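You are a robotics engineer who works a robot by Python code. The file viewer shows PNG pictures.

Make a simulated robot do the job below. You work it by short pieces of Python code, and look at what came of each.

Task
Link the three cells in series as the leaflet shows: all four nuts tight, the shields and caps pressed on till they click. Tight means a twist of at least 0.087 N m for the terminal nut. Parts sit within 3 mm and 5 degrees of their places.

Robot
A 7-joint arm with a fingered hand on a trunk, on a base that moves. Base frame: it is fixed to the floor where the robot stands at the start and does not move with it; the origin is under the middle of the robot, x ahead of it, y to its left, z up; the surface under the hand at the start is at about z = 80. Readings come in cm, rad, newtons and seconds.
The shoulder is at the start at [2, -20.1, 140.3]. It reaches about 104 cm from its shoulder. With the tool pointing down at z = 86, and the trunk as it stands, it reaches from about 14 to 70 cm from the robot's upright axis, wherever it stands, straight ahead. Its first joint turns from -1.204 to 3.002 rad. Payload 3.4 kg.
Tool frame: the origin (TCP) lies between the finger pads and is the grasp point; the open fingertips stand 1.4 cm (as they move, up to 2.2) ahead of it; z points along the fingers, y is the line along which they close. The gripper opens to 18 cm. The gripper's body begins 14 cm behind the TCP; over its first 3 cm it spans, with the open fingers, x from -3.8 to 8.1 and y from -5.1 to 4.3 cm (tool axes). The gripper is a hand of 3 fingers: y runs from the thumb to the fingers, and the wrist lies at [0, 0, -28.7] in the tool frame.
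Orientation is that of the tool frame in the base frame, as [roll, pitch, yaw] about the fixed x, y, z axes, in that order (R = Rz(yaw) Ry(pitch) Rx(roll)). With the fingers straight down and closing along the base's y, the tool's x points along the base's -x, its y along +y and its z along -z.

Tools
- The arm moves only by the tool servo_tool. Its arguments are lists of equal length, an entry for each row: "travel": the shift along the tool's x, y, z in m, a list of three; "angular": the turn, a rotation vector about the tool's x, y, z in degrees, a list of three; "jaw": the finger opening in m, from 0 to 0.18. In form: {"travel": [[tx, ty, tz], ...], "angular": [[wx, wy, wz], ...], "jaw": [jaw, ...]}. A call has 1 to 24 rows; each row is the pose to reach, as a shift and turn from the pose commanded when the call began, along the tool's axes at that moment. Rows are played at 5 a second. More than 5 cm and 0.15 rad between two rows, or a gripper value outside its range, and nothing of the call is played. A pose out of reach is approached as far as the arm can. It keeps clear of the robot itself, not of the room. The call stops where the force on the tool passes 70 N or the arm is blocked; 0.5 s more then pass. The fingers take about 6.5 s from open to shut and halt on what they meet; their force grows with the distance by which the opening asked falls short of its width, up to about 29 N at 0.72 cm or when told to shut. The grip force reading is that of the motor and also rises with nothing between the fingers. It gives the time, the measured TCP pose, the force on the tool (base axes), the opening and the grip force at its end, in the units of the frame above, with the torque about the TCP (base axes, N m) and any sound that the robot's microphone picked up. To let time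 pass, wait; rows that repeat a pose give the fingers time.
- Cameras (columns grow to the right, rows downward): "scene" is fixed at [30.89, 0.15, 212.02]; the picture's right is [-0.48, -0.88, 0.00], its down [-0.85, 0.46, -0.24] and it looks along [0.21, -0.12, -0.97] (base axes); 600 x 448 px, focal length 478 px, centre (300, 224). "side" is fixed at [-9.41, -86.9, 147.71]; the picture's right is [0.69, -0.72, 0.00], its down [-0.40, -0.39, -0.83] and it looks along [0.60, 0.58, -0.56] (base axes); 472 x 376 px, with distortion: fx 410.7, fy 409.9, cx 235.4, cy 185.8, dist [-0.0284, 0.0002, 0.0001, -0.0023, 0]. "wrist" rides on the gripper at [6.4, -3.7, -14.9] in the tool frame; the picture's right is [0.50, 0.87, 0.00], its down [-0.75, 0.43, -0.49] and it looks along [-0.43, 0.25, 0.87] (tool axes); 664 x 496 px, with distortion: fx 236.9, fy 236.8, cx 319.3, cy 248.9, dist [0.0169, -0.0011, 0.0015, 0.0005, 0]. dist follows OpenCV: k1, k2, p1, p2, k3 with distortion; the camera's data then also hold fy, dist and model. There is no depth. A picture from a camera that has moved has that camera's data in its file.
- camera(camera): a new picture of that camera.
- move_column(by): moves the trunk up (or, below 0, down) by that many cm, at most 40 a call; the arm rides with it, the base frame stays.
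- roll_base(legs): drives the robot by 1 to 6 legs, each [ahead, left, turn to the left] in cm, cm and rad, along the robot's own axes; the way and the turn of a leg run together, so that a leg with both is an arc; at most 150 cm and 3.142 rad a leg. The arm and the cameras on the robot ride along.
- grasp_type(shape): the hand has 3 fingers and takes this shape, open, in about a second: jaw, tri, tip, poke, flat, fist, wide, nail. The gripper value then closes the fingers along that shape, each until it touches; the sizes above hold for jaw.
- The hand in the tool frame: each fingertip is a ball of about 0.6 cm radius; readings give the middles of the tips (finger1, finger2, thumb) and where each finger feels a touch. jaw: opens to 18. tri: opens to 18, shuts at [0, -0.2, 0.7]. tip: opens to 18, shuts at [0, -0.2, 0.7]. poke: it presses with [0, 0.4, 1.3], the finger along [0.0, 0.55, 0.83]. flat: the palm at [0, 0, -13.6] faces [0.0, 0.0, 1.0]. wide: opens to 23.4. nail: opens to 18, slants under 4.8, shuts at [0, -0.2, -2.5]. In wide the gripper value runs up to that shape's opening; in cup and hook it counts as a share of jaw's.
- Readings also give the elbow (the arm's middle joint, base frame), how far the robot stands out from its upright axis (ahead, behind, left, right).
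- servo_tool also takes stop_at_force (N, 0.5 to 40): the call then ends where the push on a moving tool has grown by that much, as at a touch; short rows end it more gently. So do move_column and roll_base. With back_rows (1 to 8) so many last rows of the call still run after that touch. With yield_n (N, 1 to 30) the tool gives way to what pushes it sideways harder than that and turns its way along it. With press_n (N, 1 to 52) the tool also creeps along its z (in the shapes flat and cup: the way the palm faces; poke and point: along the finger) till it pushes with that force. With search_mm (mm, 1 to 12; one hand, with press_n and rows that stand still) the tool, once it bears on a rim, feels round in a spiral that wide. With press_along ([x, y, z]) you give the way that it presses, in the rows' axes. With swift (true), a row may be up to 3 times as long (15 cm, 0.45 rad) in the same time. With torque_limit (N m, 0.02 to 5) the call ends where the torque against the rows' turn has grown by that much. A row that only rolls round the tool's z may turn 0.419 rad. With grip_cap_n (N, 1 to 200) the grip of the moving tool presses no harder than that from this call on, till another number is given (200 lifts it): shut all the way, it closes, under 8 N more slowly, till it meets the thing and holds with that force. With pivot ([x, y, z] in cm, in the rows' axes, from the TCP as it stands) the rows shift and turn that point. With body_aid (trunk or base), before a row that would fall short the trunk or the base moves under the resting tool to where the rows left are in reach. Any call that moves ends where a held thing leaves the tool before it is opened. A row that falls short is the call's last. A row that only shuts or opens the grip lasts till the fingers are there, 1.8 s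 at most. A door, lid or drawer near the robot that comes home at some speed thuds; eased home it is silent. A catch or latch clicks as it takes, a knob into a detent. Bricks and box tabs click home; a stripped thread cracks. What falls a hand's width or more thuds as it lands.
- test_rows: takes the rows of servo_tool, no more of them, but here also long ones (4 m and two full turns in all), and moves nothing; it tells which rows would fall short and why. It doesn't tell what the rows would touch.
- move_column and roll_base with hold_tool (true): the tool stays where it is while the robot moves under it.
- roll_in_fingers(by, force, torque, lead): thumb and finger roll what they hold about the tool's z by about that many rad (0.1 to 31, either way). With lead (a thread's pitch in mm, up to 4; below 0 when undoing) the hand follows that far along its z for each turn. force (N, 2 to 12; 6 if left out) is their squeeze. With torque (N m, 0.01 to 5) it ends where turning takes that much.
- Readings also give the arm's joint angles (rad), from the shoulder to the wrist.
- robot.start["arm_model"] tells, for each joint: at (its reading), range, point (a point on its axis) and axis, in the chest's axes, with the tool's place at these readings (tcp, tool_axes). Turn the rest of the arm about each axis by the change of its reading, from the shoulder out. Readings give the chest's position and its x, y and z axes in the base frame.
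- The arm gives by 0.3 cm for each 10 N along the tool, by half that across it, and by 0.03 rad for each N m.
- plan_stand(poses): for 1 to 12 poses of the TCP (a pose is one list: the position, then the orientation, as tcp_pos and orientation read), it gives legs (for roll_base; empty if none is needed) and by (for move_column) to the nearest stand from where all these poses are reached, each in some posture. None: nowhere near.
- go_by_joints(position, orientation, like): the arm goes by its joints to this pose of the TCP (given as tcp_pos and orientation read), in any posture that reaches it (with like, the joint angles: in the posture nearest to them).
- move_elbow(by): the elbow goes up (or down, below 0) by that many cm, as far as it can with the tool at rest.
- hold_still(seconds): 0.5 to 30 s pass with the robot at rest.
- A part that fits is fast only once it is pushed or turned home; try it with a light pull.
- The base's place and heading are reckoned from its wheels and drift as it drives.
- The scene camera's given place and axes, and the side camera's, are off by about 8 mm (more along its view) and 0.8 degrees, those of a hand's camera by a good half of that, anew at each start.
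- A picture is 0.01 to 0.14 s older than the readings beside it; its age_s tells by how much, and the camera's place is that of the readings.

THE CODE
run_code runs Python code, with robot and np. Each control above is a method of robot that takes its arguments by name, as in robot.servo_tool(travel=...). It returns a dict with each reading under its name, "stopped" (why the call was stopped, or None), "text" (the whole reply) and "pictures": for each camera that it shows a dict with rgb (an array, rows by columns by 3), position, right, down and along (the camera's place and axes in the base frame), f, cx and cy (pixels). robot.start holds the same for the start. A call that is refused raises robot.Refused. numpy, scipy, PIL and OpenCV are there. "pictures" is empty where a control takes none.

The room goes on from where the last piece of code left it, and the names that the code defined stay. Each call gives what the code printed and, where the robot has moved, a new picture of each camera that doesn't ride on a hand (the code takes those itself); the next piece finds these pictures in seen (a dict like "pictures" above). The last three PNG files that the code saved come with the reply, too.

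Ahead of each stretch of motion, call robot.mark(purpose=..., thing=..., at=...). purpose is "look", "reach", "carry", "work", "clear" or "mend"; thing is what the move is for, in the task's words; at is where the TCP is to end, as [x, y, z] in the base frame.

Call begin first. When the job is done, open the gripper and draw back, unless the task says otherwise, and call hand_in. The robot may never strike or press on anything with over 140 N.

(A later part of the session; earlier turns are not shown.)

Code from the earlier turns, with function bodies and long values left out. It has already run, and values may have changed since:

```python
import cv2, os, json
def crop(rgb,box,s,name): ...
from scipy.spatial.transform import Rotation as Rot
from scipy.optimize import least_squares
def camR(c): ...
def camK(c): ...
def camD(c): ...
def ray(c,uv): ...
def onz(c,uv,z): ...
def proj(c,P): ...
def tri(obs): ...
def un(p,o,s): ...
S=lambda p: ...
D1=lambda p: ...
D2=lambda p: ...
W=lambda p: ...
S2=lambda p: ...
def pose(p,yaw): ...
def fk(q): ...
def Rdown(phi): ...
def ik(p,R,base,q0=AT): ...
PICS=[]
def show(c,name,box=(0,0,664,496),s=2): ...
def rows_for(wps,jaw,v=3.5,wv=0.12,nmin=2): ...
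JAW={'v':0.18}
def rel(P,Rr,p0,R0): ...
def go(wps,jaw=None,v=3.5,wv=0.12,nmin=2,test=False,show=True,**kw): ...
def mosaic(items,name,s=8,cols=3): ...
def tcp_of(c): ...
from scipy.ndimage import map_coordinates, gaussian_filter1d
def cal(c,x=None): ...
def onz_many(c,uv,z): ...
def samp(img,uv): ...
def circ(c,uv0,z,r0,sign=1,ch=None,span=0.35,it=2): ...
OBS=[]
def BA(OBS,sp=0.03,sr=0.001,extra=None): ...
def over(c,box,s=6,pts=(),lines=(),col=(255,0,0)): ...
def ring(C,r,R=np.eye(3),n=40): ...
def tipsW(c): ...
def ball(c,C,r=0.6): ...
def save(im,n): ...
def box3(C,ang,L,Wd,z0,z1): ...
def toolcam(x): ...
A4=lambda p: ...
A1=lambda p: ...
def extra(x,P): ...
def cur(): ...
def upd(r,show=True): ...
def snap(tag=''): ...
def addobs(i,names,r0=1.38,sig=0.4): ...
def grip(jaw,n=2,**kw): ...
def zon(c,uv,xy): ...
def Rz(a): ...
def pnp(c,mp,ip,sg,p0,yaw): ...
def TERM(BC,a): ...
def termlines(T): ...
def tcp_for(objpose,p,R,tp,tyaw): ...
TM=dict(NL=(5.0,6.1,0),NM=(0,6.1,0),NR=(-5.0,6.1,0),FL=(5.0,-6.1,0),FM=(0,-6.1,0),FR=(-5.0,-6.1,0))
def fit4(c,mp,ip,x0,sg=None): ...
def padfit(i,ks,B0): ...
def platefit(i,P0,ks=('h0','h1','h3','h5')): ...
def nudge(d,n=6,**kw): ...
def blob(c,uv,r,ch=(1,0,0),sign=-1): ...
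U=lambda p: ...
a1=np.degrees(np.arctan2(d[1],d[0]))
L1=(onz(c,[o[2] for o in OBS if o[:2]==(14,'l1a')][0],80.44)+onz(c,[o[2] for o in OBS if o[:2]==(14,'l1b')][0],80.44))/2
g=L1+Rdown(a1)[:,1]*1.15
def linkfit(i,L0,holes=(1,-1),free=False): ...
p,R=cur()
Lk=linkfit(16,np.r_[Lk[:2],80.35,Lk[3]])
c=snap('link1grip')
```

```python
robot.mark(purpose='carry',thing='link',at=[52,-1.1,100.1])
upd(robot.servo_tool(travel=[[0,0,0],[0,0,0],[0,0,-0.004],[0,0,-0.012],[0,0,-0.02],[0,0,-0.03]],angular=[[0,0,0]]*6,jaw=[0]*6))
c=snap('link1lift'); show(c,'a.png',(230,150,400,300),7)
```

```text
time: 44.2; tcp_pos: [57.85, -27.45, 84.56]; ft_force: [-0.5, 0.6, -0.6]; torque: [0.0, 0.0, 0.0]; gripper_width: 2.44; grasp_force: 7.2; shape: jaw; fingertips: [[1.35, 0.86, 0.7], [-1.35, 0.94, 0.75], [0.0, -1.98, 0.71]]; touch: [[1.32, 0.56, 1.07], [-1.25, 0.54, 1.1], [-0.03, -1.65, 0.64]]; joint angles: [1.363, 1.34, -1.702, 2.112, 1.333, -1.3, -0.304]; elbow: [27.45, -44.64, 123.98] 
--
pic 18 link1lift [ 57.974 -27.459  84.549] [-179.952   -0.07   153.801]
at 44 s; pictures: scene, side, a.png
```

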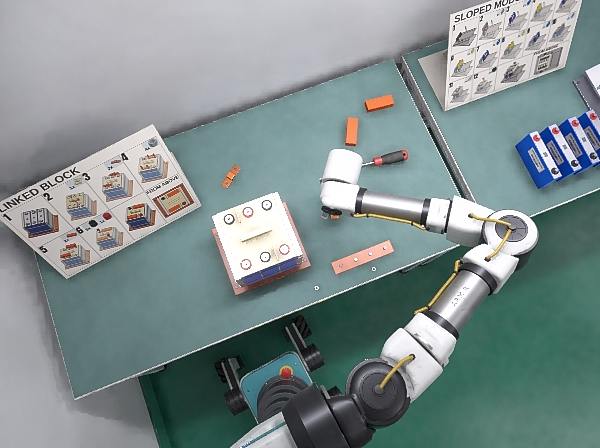

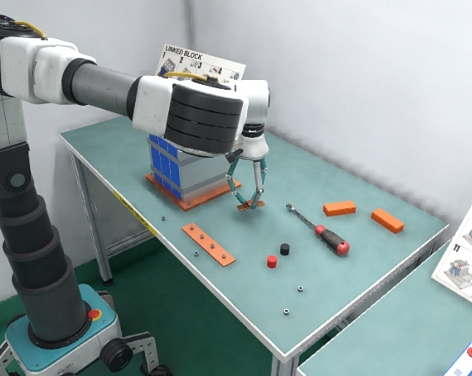

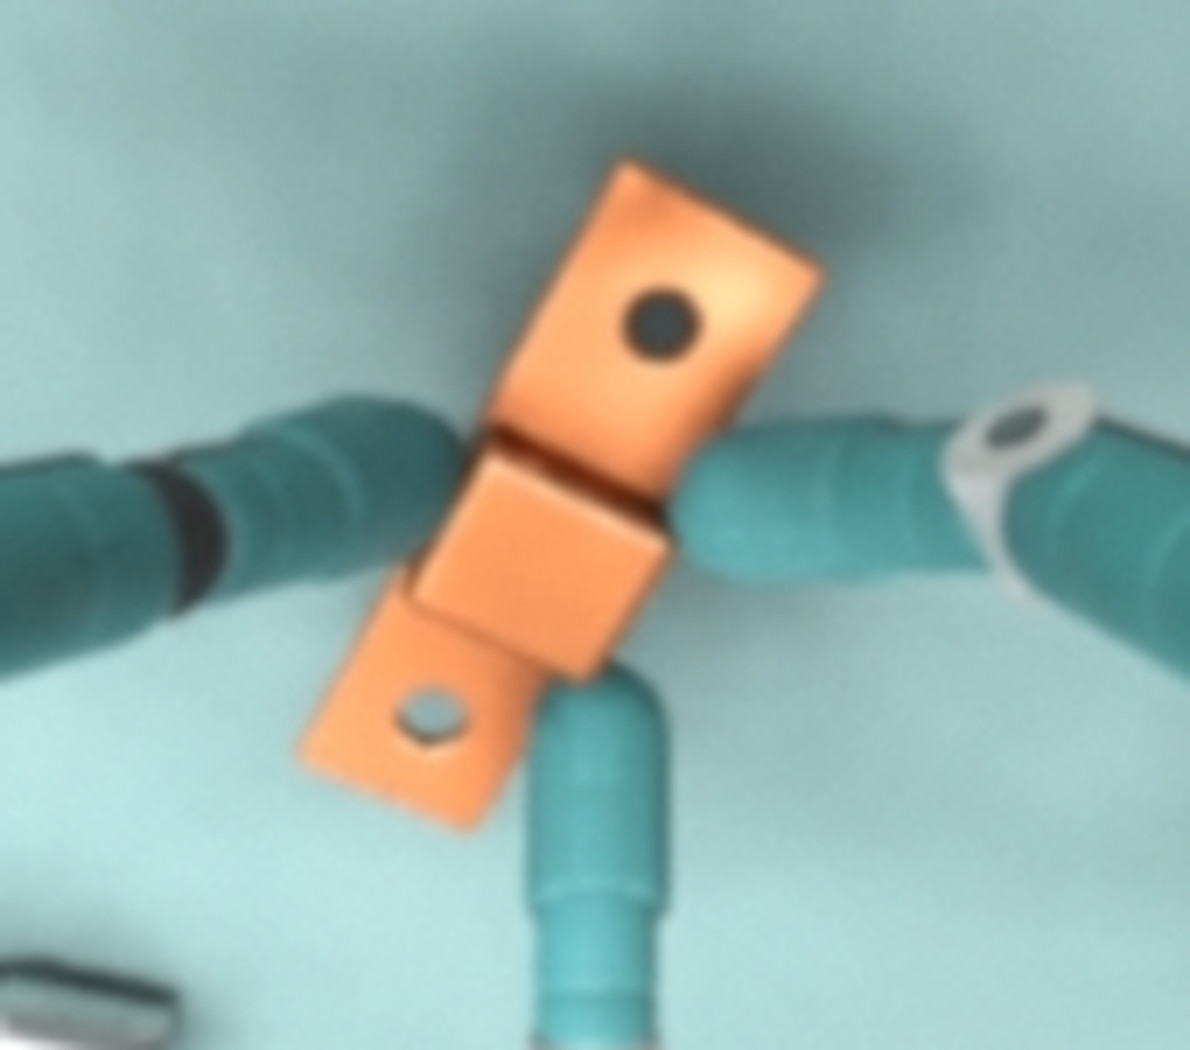

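```python
p,R=cur()
Lk=linkfit(18,np.r_[p+R@[0,-0.45,1.1],153.8])
go([((57.5,-26,97),140),((55,-18,104),115),((52,-1.15,102.2),83.2)],test=True)
go([((57.5,-26,97),140),((55,-18,104),115),((52,-1.15,102.2),83.2),((52,-1.15,99.8),83.2)],test=True)
go([((59,-26,97),140),((61,-19,104),115),((63.6,-7.6,102.2),83.2)],test=True)
```

```text
(array([324.006, 196.101]), array([ 55.471, -26.911,  83.449]), np.float64(0.3549801606794824), np.float64(0.011687699201111706))
(array([291.248, 252.182]), array([ 59.998, -29.05 ,  83.449]), np.float64(0.3624892804657565), np.float64(0.015490101700472686))
link [ 57.734 -27.981  83.449 154.713] 5.006430701260067 in tool [-0.016 -0.573  1.1  ]
14 every row is in reach
fingertips at the last pose, as now bent (base frame): [[53.1, 0.2, 101.6], [52.8, -2.5, 101.6], [50.1, -0.8, 101.6]]
15 every row is in reach
fingertips at the last pose, as now bent (base frame): [[53.1, 0.2, 99.2], [52.8, -2.5, 99.2], [50.1, -0.8, 99.2]]
14 every row is in reach
fingertips at the last pose, as now bent (base frame): [[64.7, -6.3, 101.6], [64.4, -9.0, 101.6], [61.7, -7.3, 101.6]]
at 44 s; pictures: scene, side
```

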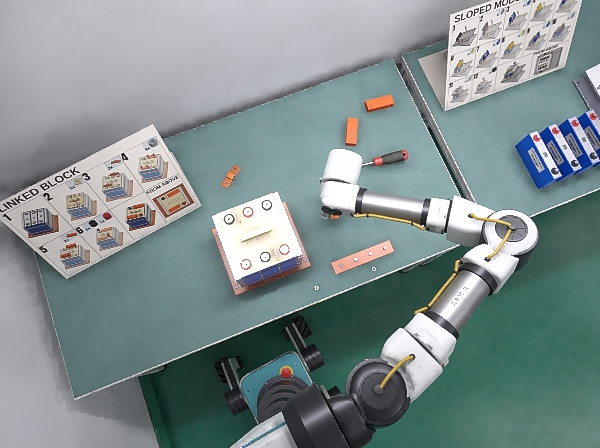

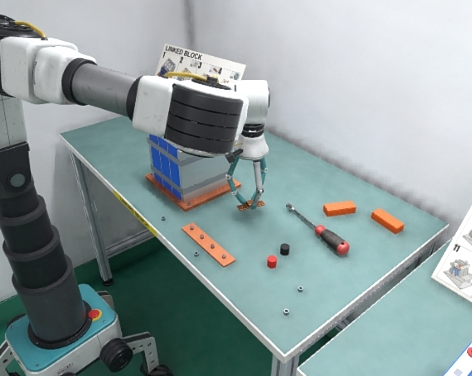

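```python
go([((57.5,-26,97),140),((55,-18,103.6),115),((52.6,-5,103.8),88),((52.12,-1.2,102.2),82.3)],v=2.8,wv=0.1)
c=snap('link1over'); show(c,'a.png',(200,100,500,320),4)
B0=np.r_[57.35,-4.33,98.6,83.17]
def blines(B,stud=True):
    T=[B[:3]+Rz(B[3])@np.array(v) for v in TM.values()]
    return [ring(t,0.98) for t in T]+[ring(t-[0,0,0.3],1.4) for t in T]+([ring(t+[0,0,1.3],0.3) for t in T] if stud else [])
save(over(c,(200,100,500,320),4,(),blines(B0),(0,255,0)),'b.png')
```

```text
time: 48.1; tcp_pos: [52.27, -0.88, 102.33]; ft_force: [-0.5, -0.1, -0.9]; torque: [0.0, 0.02, 0.03]; gripper_width: 2.44; grasp_force: 7.6; shape: jaw; fingertips: [[1.35, 0.86, 0.7], [-1.38, 0.81, 0.74], [0.04, -2.11, 0.65]]; touch: [[1.29, 0.54, 1.16], [-1.33, 0.57, 1.08], [-0.01, -1.68, 0.69]]; joint angles: [1.674, 0.899, -1.506, 2.464, 1.698, -1.613, 1.703]; elbow: [42.19, -36.08, 129.43] 
--
pic 19 link1over [ 52.266  -0.988 102.283] [-179.973   -0.136   82.375]
at 48 s; pictures: scene, side, a.png, b.png
```

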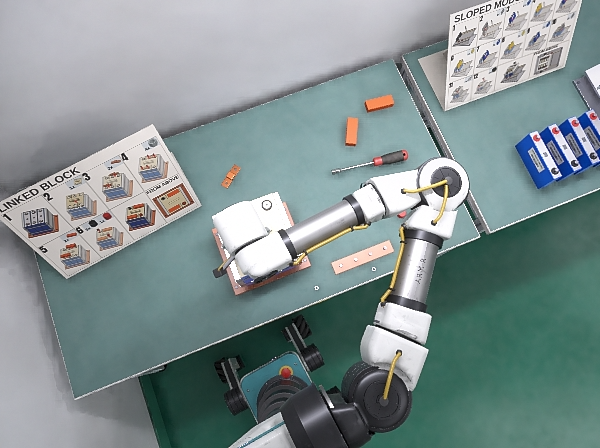

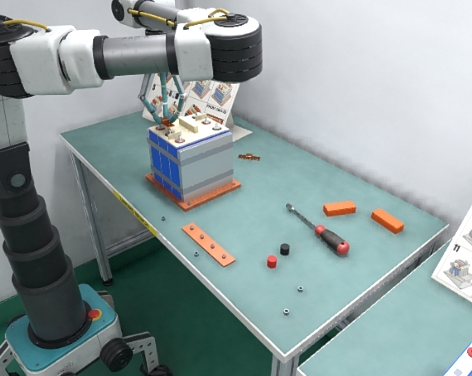

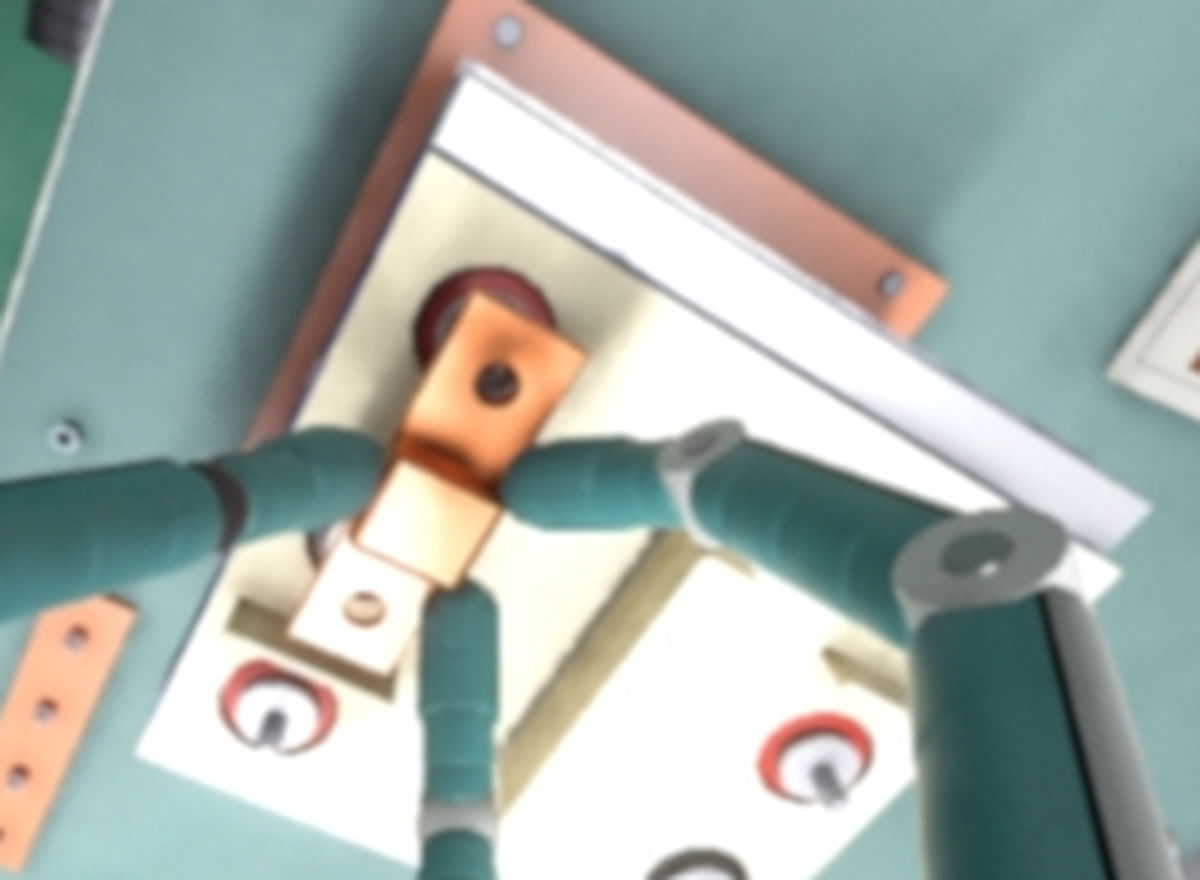

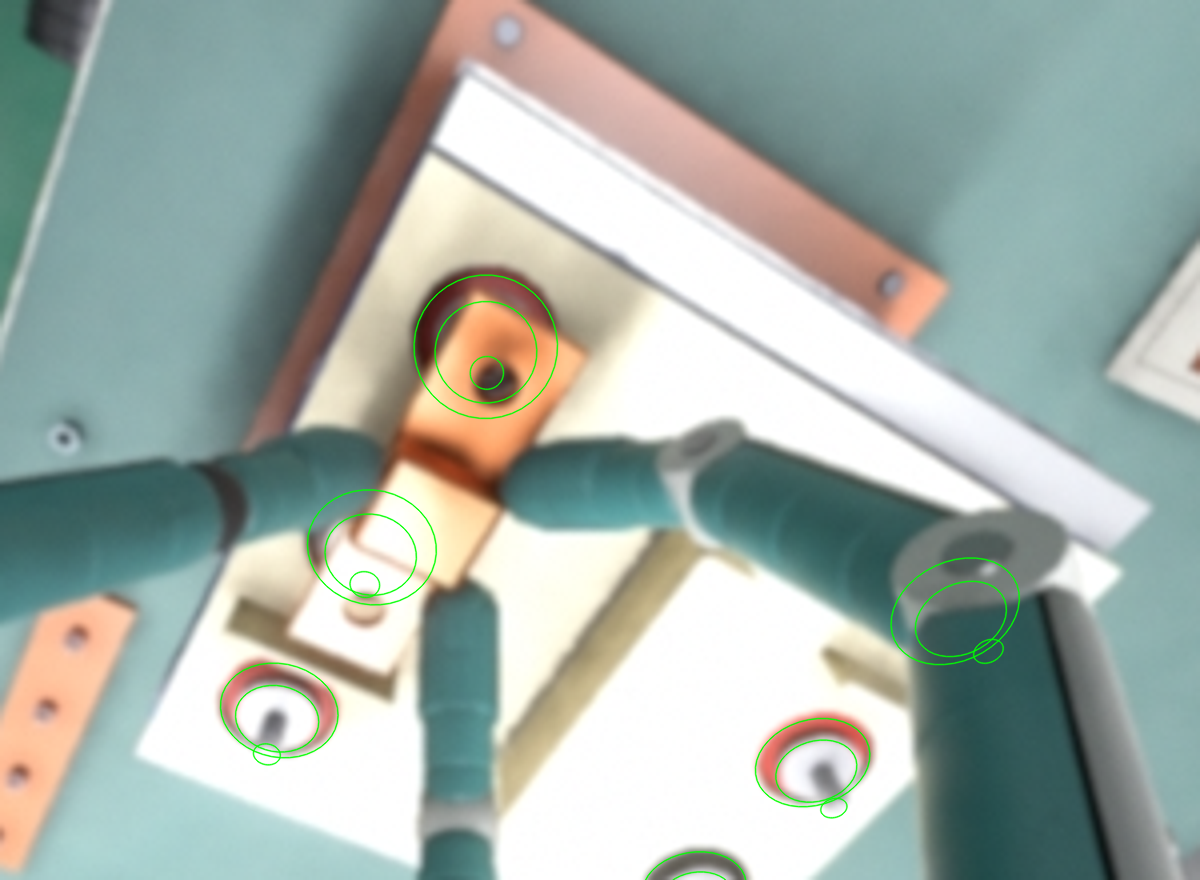

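```python
def cprim(C,r,sign,ch=(0.3,0.7,0),n=48):
    th=np.linspace(0,2*np.pi,n,endpoint=False);N=np.c_[np.cos(th),np.sin(th),0*th]
    return (np.array(C,float)+N*r,N,sign,ch)
def lprim(a,b,nrm,sign,ch=(1,0,0),n=20):
    t=np.linspace(0.06,0.94,n)[:,None];return (np.array(a)*(1-t)+np.array(b)*t,np.tile(np.array(nrm,float),(n,1)),sign,ch)
def pose6(x): return Rot.from_euler('xyz',[x[4],x[5],x[3]] if len(x)>4 else [0,0,x[3]],degrees=True).as_matrix()
def edgefit(pic,prims,x0,mask=None,spans=(4,2.5,1.8),prior=None,gmin=6,draw=None,quiet=False):
    c=cal(pic);rgb=pic['rgb'].astype(float);x=np.array(x0,float);x0=x.copy()
    for sp in spans:
        PP=[];EE=[];NN=[]
        for P,N,sign,ch in prims:
            R=pose6(x);Tn=np.cross([0,0,1.],N)
            uv=proj(c,P@R.T+x[:3]);t=proj(c,(P+0.02*Tn)@R.T+x[:3])-uv;o=proj(c,(P+0.02*N)@R.T+x[:3])-uv
            n=np.c_[t[:,1],-t[:,0]];n/=np.linalg.norm(n,axis=1)[:,None];n*=np.sign((n*o).sum(1))[:,None]
            ss=np.arange(-sp-2,sp+2.01,0.1);Q=uv[:,None]+n[:,None]*ss[None,:,None]
            g=(sign*gaussian_filter1d(samp(rgb@np.array(ch,float),Q),6,axis=1,order=1)*10)[:,20:-20];s2=ss[20:-20]
            k=g.argmax(1);ok=(g.max(1)>gmin)&(k>0)&(k<len(s2)-1)&(uv[:,0]>3)&(uv[:,0]<660)&(uv[:,1]>3)&(uv[:,1]<492)
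            E=uv+n*s2[k][:,None]
            if mask is not None: ok&=samp(mask.astype(float),E)<0.01
            PP.append(P[ok]);EE.append(E[ok]);NN.append(n[ok])
        PP,EE,NN=map(np.vstack,(PP,EE,NN))
        f=lambda y:np.r_[((proj(c,PP@pose6(y).T+y[:3])-EE)*NN).sum(1),np.tile((y-x0)/np.array(prior)*0.1,30) if prior is not None else []]
        s=least_squares(f,x,loss='cauchy',f_scale=0.3);x=s.x
    if not quiet: print('edgefit',x,'n',len(PP),'med',np.median(np.abs(s.fun[:len(PP)])).round(2))
    edgefit.E=EE;edgefit.r=s.fun[:len(PP)]
    return x
def tealmask(pic,d=3):
    r=pic['rgb'].astype(float);m=((r[...,1]-r[...,0])>0.25*r[...,1])
    return cv2.dilate(m.astype(np.uint8),np.ones((2*d+1,2*d+1),np.uint8))
def polymask(pic,Ps,d=3,m=None):
    m2=np.zeros(pic['rgb'].shape[:2],np.uint8)
    for P in Ps:
        cv2.fillConvexPoly(m2,cv2.convexHull(np.round(np.clip(proj(cal(pic),np.vstack(P)),-3000,3000)).astype(np.int32)),1)
    m2=cv2.dilate(m2,np.ones((2*d+1,2*d+1),np.uint8));return m2 if m is None else m|m2
def barriers(B):
    out=[box3(B[:3]+Rz(B[3])@np.array([-2.5*s_,6.7*s_,0]),B[3],0.4,4.0,B[2]-0.3,B[2]+1.7) for s_ in (1,-1)]
    return out+[box3(B,B[3],8.2,1.3,B[2]-0.3,B[2]+1.8)]
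def dots(pic,box,s,lines=()):
    im=over(pic,box,s,(),lines,(0,255,0))
    for e,r in zip(edgefit.E,edgefit.r): cv2.circle(im,tuple(np.round((e+0.5-box[:2])*s).astype(int).tolist()),2,(0,0,255) if abs(r)<0.6 else (255,0,255),-1)
    return im
pic=PICS[13];m=polymask(pic,barriers(B0),1,tealmask(pic))
pads=lambda ks:[cprim(TM[k],0.98,-1,(0,1,0)) for k in ks]
Bp=edgefit(pic,pads(TM),B0,m)
holes0=[cprim(np.array(v)+[0,0,-0.3],1.40,1,(0,1,0)) for v in TM.values()]
Bh=edgefit(pic,holes0,B0,m); off=Rz(Bp[3]).T@(Bh[:3]-Bp[:3]);print(off)
save(dots(pic,(190,0,490,300),4,sum(barriers(Bp),[])),'a.png')
pic=PICS[12];m=polymask(pic,barriers(B0),1,tealmask(pic))
Bp=edgefit(pic,pads(TM),B0,m);Bh=edgefit(pic,holes0,B0,m);print(Rz(Bp[3]).T@(Bh[:3]-Bp[:3]))
holes=lambda ks=TM:[cprim(np.array(TM[k])+[0,0,-0.3]+off,1.40,1,(0,1,0)) for k in ks]
pic=PICS[19]
LP=[cprim((2.5*s_,0,0),0.365,1,(1,0,0),24) for s_ in (1,-1)]
x0=np.r_[pic['p']+pic['R']@[0,-0.57,1.1],83.3]
m=polymask(pic,barriers(B0)+[box3(x0,x0[3],7.4,2.2,x0[2]-0.3,x0[2]),box3(x0,x0[3],1.8,2.2,x0[2],x0[2]+0.9)],2,tealmask(pic))
B=edgefit(pic,holes()+pads(['NR','FM','FR']),B0,m)
save(dots(pic,(200,100,500,360),4,blines(B)),'b.png')
Lk=edgefit(pic,LP,x0,None)
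print(pic['R'].T@(Lk[:3]-pic['p']), 'err',Lk[:3]-(B[:3]+Rz(B[3])@[2.5,6.1,0]),Lk[3]-B[3])
save(dots(pic,(260,160,360,280),9,box3(Lk,Lk[3],7.4,2.2,Lk[2],Lk[2])),'c.png')
```

```text
edgefit [57.405 -4.376 98.716 83.258] n 250 med 0.1
edgefit [57.372 -4.351 98.74  83.214] n 254 med 0.1
[0.021 0.035 0.025]
edgefit [57.341 -4.311 98.705 83.331] n 222 med 0.2
edgefit [57.295 -4.259 98.713 83.305] n 232 med 0.1
[0.046 0.052 0.009]
edgefit [57.312 -4.173 98.669 83.292] n 243 med 0.19
edgefit [ 51.628  -0.867 101.337  82.826] n 48 med 0.1
[ 0.033 -0.647  0.947] err [0.083 0.111 2.668] -0.4657719792414383
at 48 s; pictures: a.png, b.png, c.png
```

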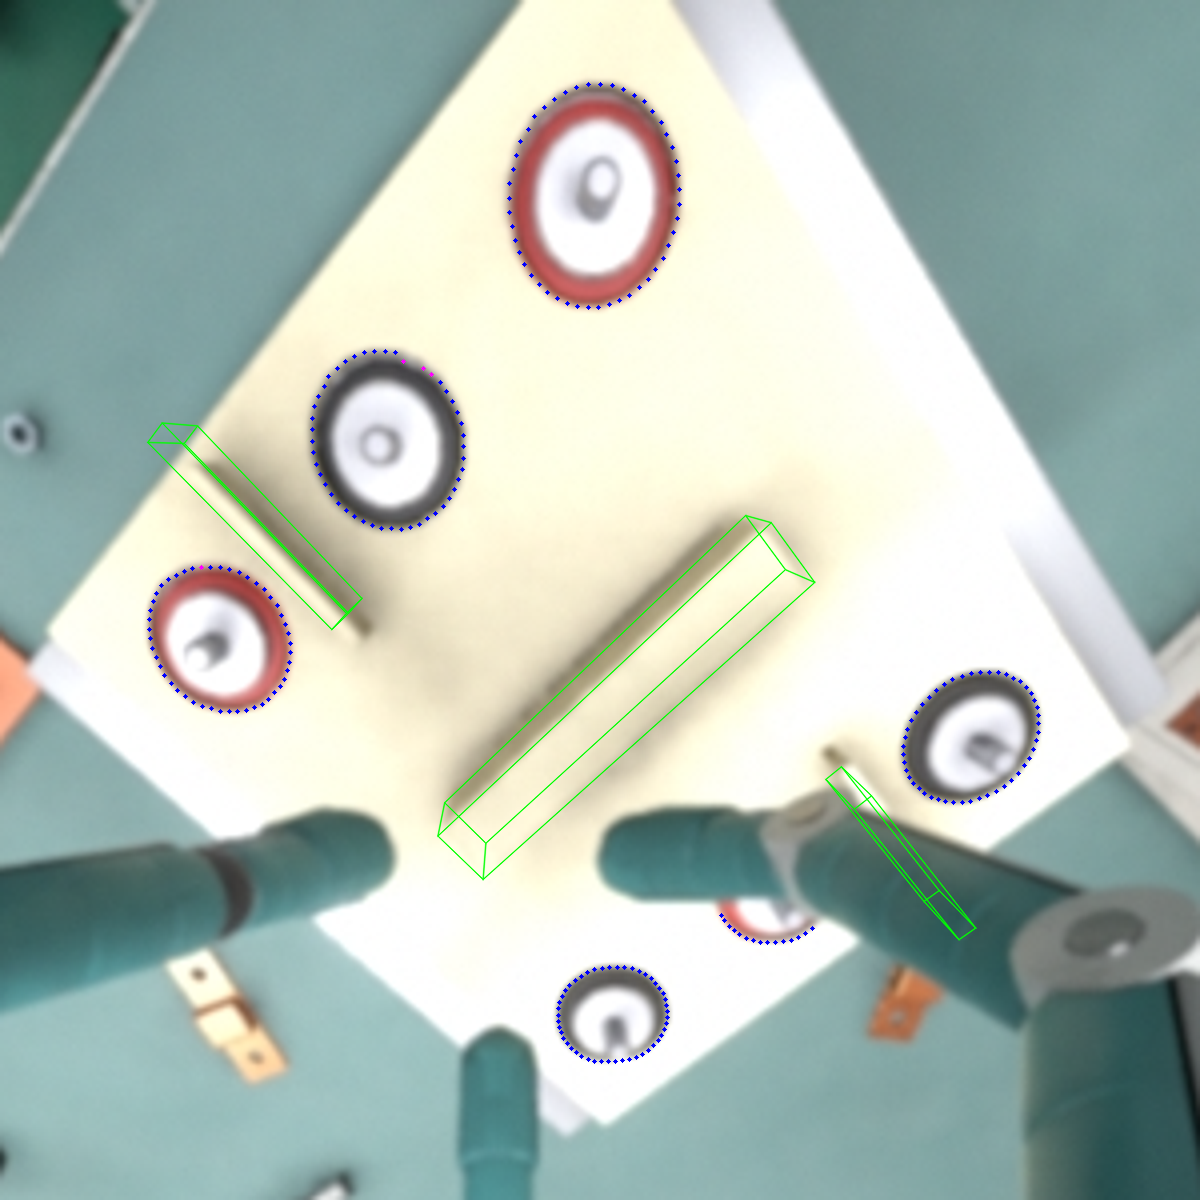

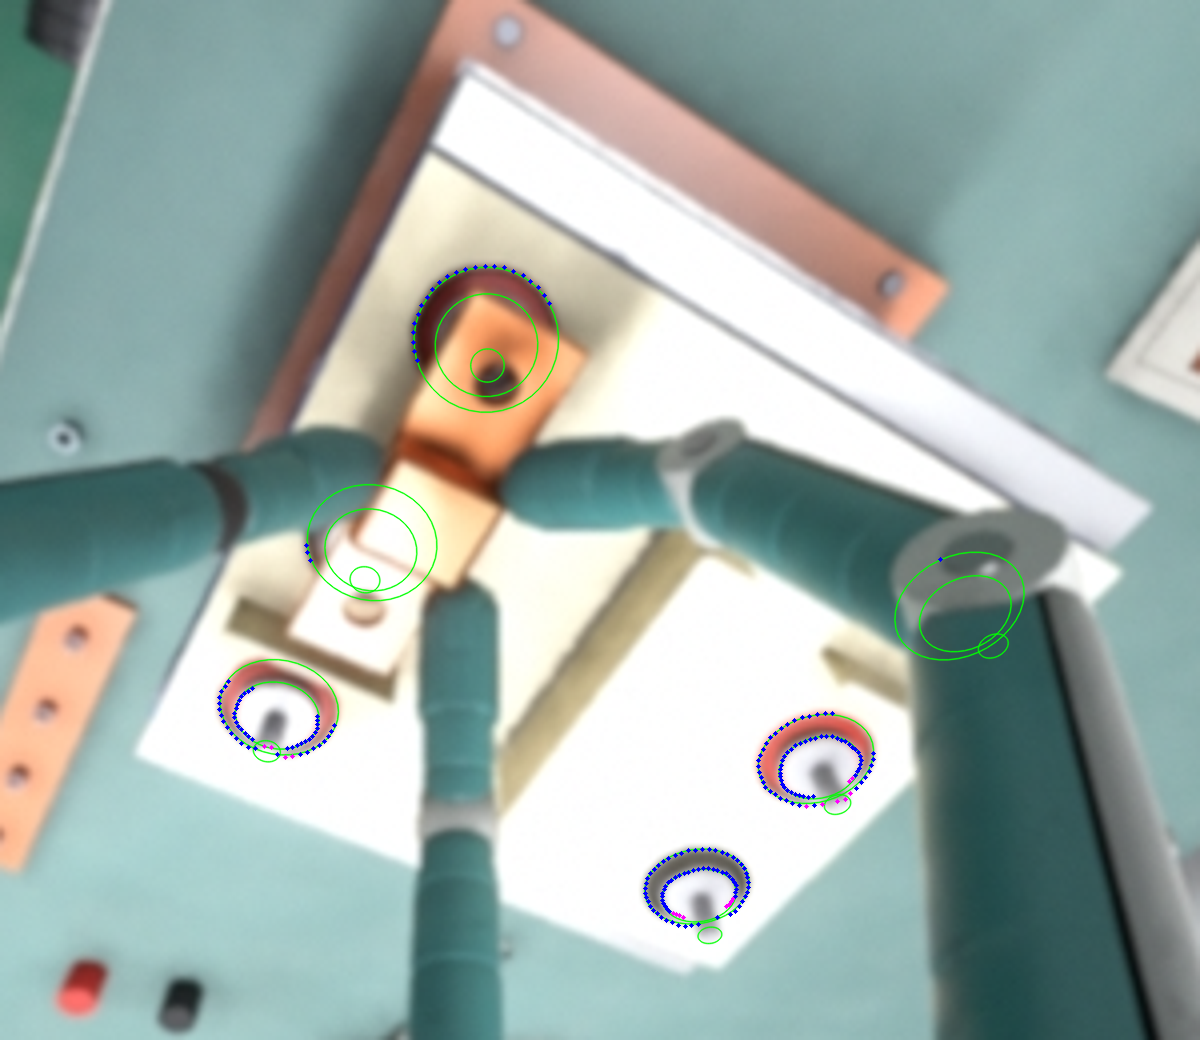

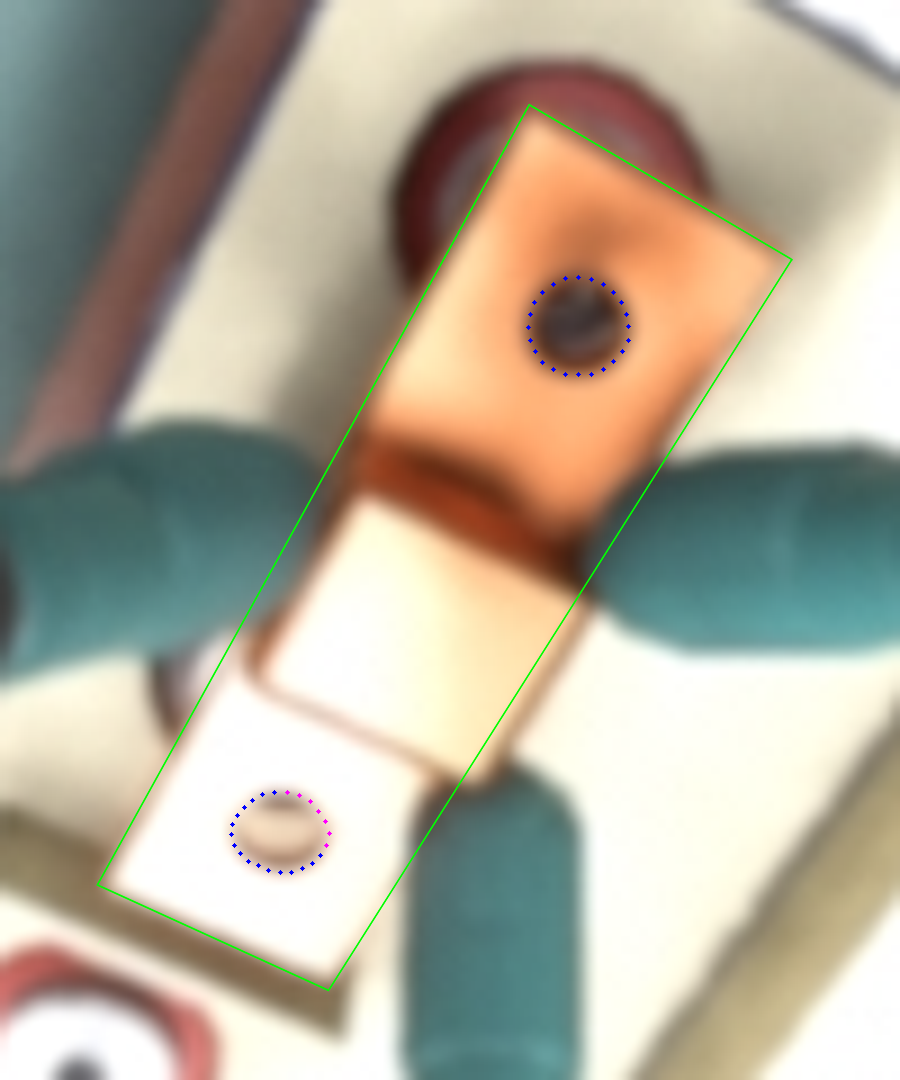

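```python
def barriers(B):
    out=[box3(B[:3]+Rz(B[3])@np.array([-2.5*s_,6.1*s_,0]),B[3],0.35,4.1,B[2]-0.3,B[2]+1.4) for s_ in (1,-1)]
    return out+[box3(B,B[3],8.2,1.3,B[2]-0.3,B[2]+1.8)]
off=np.array([0.03,0.04,0.015])
LP=[cprim((2.5*s_,0,0),0.365,1,(0.5,0.5,0),24) for s_ in (1,-1)]
def linkerr(pic,B0,tgt,inhand,dyaw,free):
    yaw=np.degrees(np.arctan2(pic['R'][1,0],pic['R'][0,0]))
    x0=np.r_[pic['p']+pic['R']@inhand,yaw+dyaw]
    m=polymask(pic,barriers(B0)+[box3(x0,x0[3],7.4,2.2,x0[2]-0.3,x0[2]),box3(x0,x0[3],1.8,2.2,x0[2],x0[2]+0.9)],2,tealmask(pic))
    B=edgefit(pic,holes()+pads(free),B0,m,prior=[1,1,0.3,0.3])
    Lk=edgefit(pic,LP,x0,None,prior=[3,3,0.005,10])
    e=Lk[:3]-(B[:3]+Rz(B[3])@tgt);print('inhand',pic['R'].T@(Lk[:3]-pic['p']),Lk[3]-yaw,'err',e,Lk[3]-B[3])
    return B,Lk,e,Lk[3]-B[3]
B0=np.r_[57.35,-4.28,98.68,83.25]
B,Lk,e,ey=linkerr(PICS[19],B0,[2.5,6.1,0],[0,-0.58,1.1],0.8,['NR','FM','FR'])
p,R=cur()
go([(p-[e[0],e[1],0.8],Rz(-ey)@R)],v=0.3)
c=snap('link1over2'); show(c,'a.png',(260,150,380,290),8)
B,Lk,e,ey=linkerr(c,B,[2.5,6.1,0],[0,-0.58,1.1],0.8,['NR','FM','FR'])
```

```text
edgefit [57.314 -4.183 98.676 83.307] n 252 med 0.2
edgefit [ 51.675  -0.911 101.183  83.442] n 48 med 0.21
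inhand [-0.004 -0.595  1.1  ] 1.0674480311106151 err [0.128 0.078 2.508] 0.1346631827689464
time: 49.6; tcp_pos: [52.06, -1.28, 101.35]; ft_force: [0.4, 0.5, -0.4]; torque: [-0.03, 0.01, -0.02]; gripper_width: 2.44; grasp_force: 6.8; shape: jaw; fingertips: [[1.35, 0.86, 0.7], [-1.38, 0.81, 0.74], [0.04, -2.11, 0.65]]; touch: [[1.28, 0.54, 1.1], [-1.32, 0.51, 1.08], [-0.07, -1.67, 0.76]]; joint angles: [1.658, 0.904, -1.518, 2.47, 1.681, -1.609, 1.71]; elbow: [41.9, -35.97, 129.01] 
--
pic 20 link1over2 [ 51.973  -1.369 101.444] [-179.684    0.126   81.88 ]
edgefit [57.253 -4.337 98.686 83.333] n 266 med 0.2
edgefit [ 51.359  -1.304 100.348  82.626] n 39 med 0.22
inhand [-0.019 -0.611  1.1  ] 0.7459820721745416 err [-0.126 -0.158  1.661] -0.7076639339649091
at 50 s; pictures: scene, side, a.png
```

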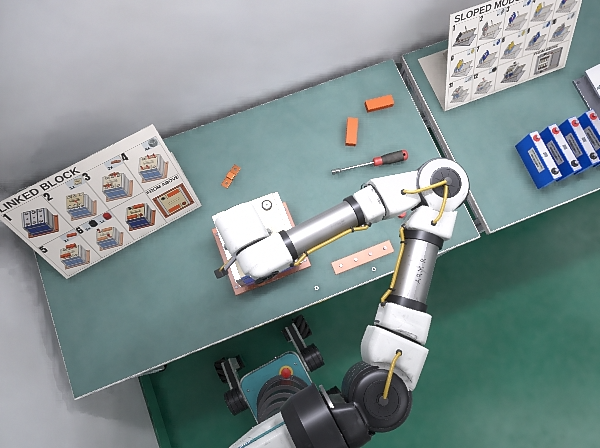

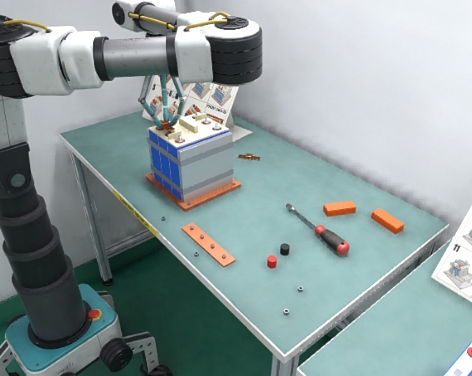

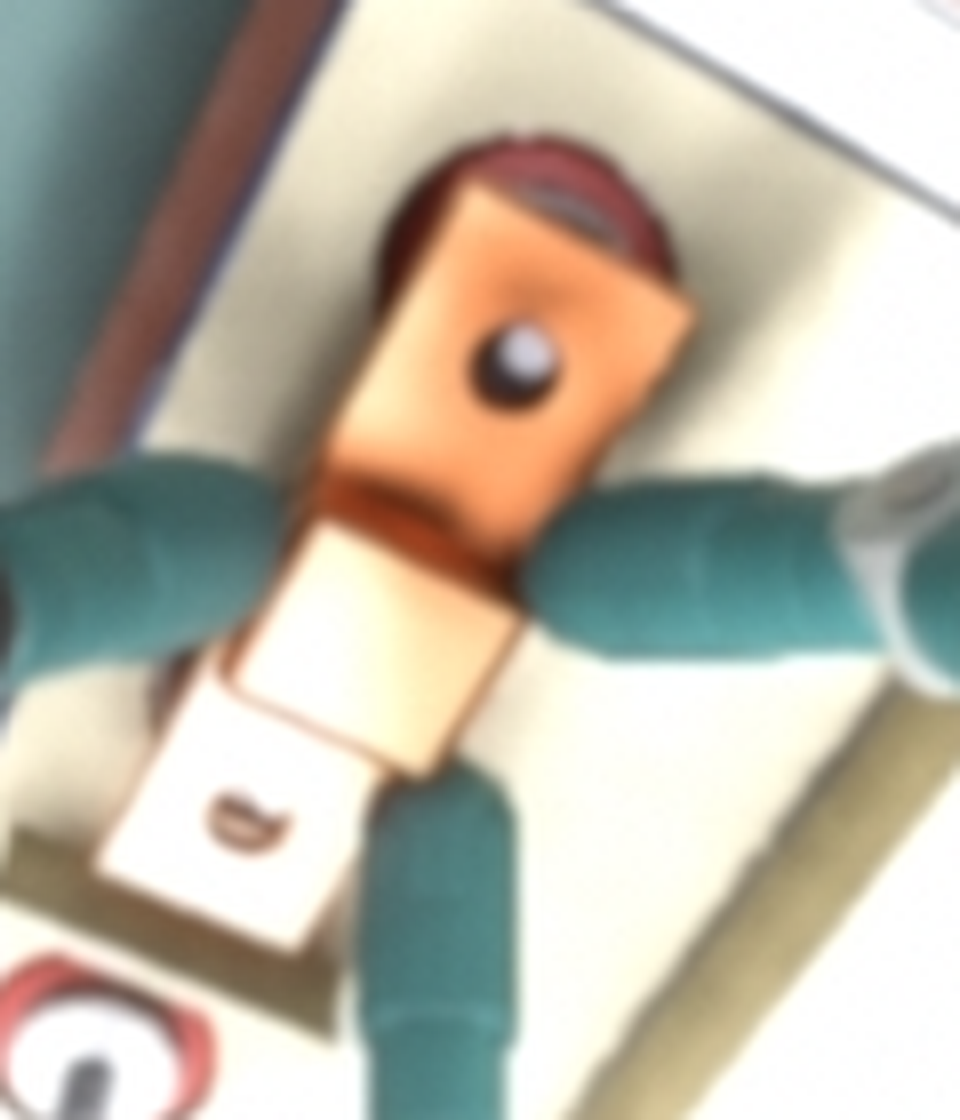

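```python
c=snap('again'); B,Lk,e,ey=linkerr(c,B,[2.5,6.1,0],[0,-0.58,1.1],0.8,['NR','FM','FR'])
p,R=cur()
def steps(ds,dyaw=0,**kw):
    p0,R0=cur(); t=[(R0.T@np.array(d,float)/100).tolist() for d in ds]
    a=np.degrees(Rot.from_matrix(R0.T@Rz(dyaw)@R0).as_rotvec()).tolist()
    return upd(robot.servo_tool(travel=t,angular=[a]*len(t),jaw=[JAW['v']]*len(t),**kw))
steps([(0.09,0.11,-z) for z in (0,0.1,0.25,0.4,0.6,0.8,1.0,1.2,1.4,1.6)],0.4,stop_at_force=2.5)
c=snap('link1in'); show(c,'a.png',(260,150,380,290),8)
B,Lk,e,ey=linkerr(c,B,[2.5,6.1,0],[0,-0.58,1.1],0.8,['NR','FM','FR'])
```

```text
pic 21 again [ 51.973  -1.369 101.444] [-179.684    0.126   81.88 ]
edgefit [57.252 -4.337 98.687 83.325] n 255 med 0.2
edgefit [ 51.361  -1.301 100.348  82.722] n 39 med 0.2
inhand [-0.017 -0.609  1.1  ] 0.8422433453428937 err [-0.123 -0.156  1.66 ] -0.603660327105402
time: 52.4; tcp_pos: [52.19, -1.0, 100.13]; ft_force: [0.8, -0.8, -0.5]; torque: [0.05, -0.01, -0.01]; gripper_width: 2.49; grasp_force: 7.5; shape: jaw; fingertips: [[1.4, 0.81, 0.69], [-1.27, 0.82, 0.76], [0.04, -2.11, 0.65]]; touch: [[1.36, 0.41, 1.01], [-1.34, 0.45, 1.12], [0.04, -1.7, 0.69]]; joint angles: [1.63, 0.899, -1.536, 2.466, 1.639, -1.599, 1.703]; elbow: [42.06, -36.15, 127.98]; stopped in row 10: the force on the tool changed by as much as was asked; the commanded pose now lies on the row's line, as far along as the tool got 
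--
pic 22 link1in [ 52.152  -1.179 100.228] [-179.692    0.071   82.428]
edgefit [57.281 -4.371 98.803 83.377] n 242 med 0.22
edgefit [51.489 -1.132 99.132 83.902] n 45 med 0.23
inhand [-0.039 -0.658  1.1  ] 1.474727956189497 err [-0.021  0.052  0.329] 0.5254249245796103
at 52 s; pictures: scene, side, a.png
```

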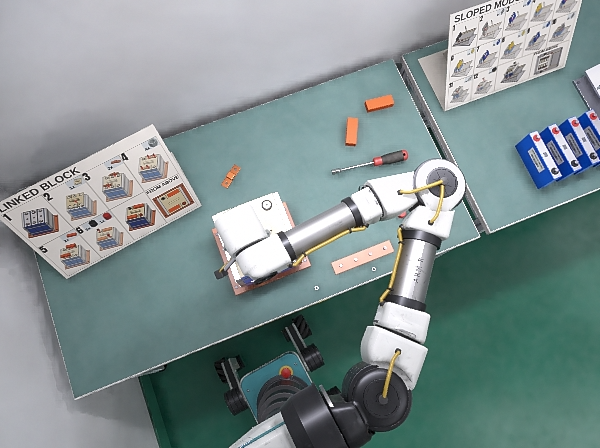

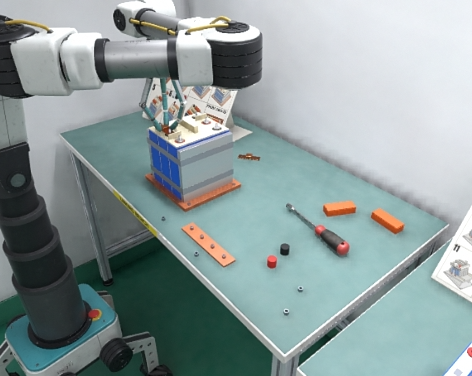

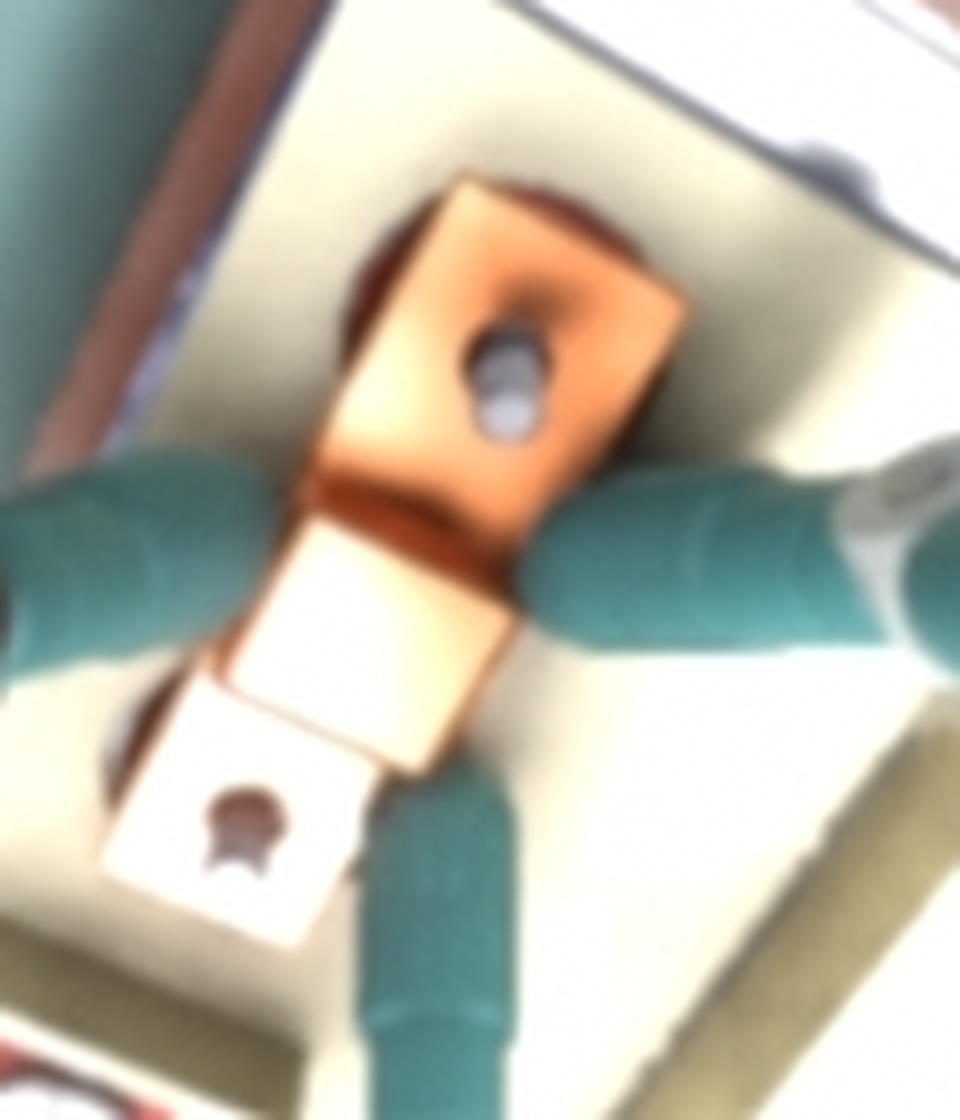

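```python
b_=onz(cal(PICS[9]),un((1155,783),(160,20),4),80.35);a_=onz(cal(PICS[13]),un((898,1017),(190,0),4),80.35);print(a_,b_,onz(cal(PICS[4]),W((337,664)),80.35),onz(cal(PICS[3]),W((510,578)),80.35))
L2=(a_+b_)/2;a2=np.degrees(np.arctan2(*(b_-a_)[[1,0]]));print(L2,a2)
g=L2+Rdown(a2)[:,1]*0.55
robot.mark(purpose='clear',thing='link',at=[53,-1.3,104])
grip(0.045,1)
robot.mark(purpose='reach',thing='second link',at=[g[0],g[1],81.6])
wp=[((52.4,-1.2,103),82.4),((58,-2.5,104.5),92),((76,-6,103.5),115),((g[0],g[1],96),a2),((g[0],g[1],85),a2)]
go(wp,test=True)
```

```text
[81.839 -8.445 80.35 ] [79.205 -4.093 80.35 ] [79.16  -3.895 80.35 ] [81.466 -8.177 80.35 ]
[80.522 -6.269 80.35 ] 121.18170431370127
time: 53.5; tcp_pos: [52.19, -0.97, 100.14]; ft_force: [0.6, 0.3, -0.3]; mean force: [-0.16, -0.14, 0.05]; torque: [-0.01, -0.01, 0.02]; gripper_width: 4.52; grasp_force: 0.0; shape: jaw; fingertips: [[2.35, 1.42, 0.64], [-2.41, 1.45, 0.71], [-0.04, -2.87, 0.66]]; joint angles: [1.63, 0.899, -1.536, 2.466, 1.639, -1.599, 1.703]; elbow: [42.31, -35.84, 128.2] 
--
15 every row is in reach
fingertips at the last pose, as now bent (base frame): [[81.1, -3.1, 84.3], [83.6, -7.2, 84.3], [78.6, -7.4, 84.3]]
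at 54 s; pictures: scene, side
```

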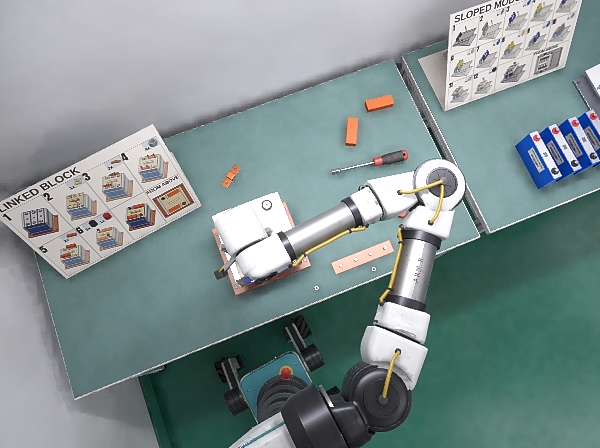

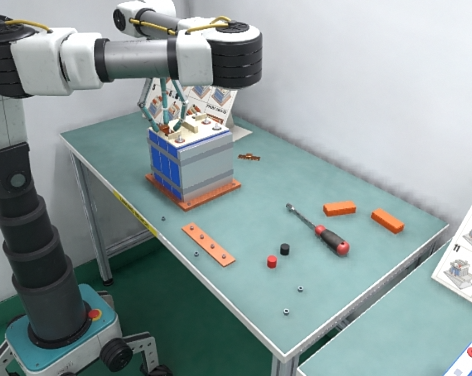

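```python
go(wp,v=2.8,jaw=0.05)
c=snap('link2a'); show(c,'a.png')
Lk=linkfit(len(PICS)-1,np.r_[L2[:2],80.4,a2])
Lk=edgefit(c,LP,Lk,None)
```

```text
time: 57.8; tcp_pos: [81.11, -5.92, 84.85]; ft_force: [0.6, 0.1, -0.2]; torque: [-0.01, 0.01, 0.0]; gripper_width: 5.03; grasp_force: 0.0; shape: jaw; fingertips: [[2.76, 1.64, 0.66], [-2.71, 1.52, 0.74], [-0.05, -3.1, 0.7]]; joint angles: [1.396, 0.539, -1.597, 1.354, 1.426, -1.403, 0.29]; elbow: [49.73, -24.97, 120.16] 
--
pic 23 link2a [81.207 -5.987 84.953] [179.618  -0.11  120.979]
(array([322.981, 181.991]), array([79.347, -4.109, 80.4  ]), np.float64(0.3566672172069627), np.float64(0.005822753366503841))
(array([294.153, 231.128]), array([81.915, -8.393, 80.4  ]), np.float64(0.3353273395105129), np.float64(0.011579459687846988))
link [ 80.631  -6.251  80.4   120.935] 4.994301244215806 in tool [ 0.061 -0.66   4.549]
edgefit [ 80.63   -6.255  80.405 120.954] n 48 med 0.09
at 58 s; pictures: scene, side, a.png
```

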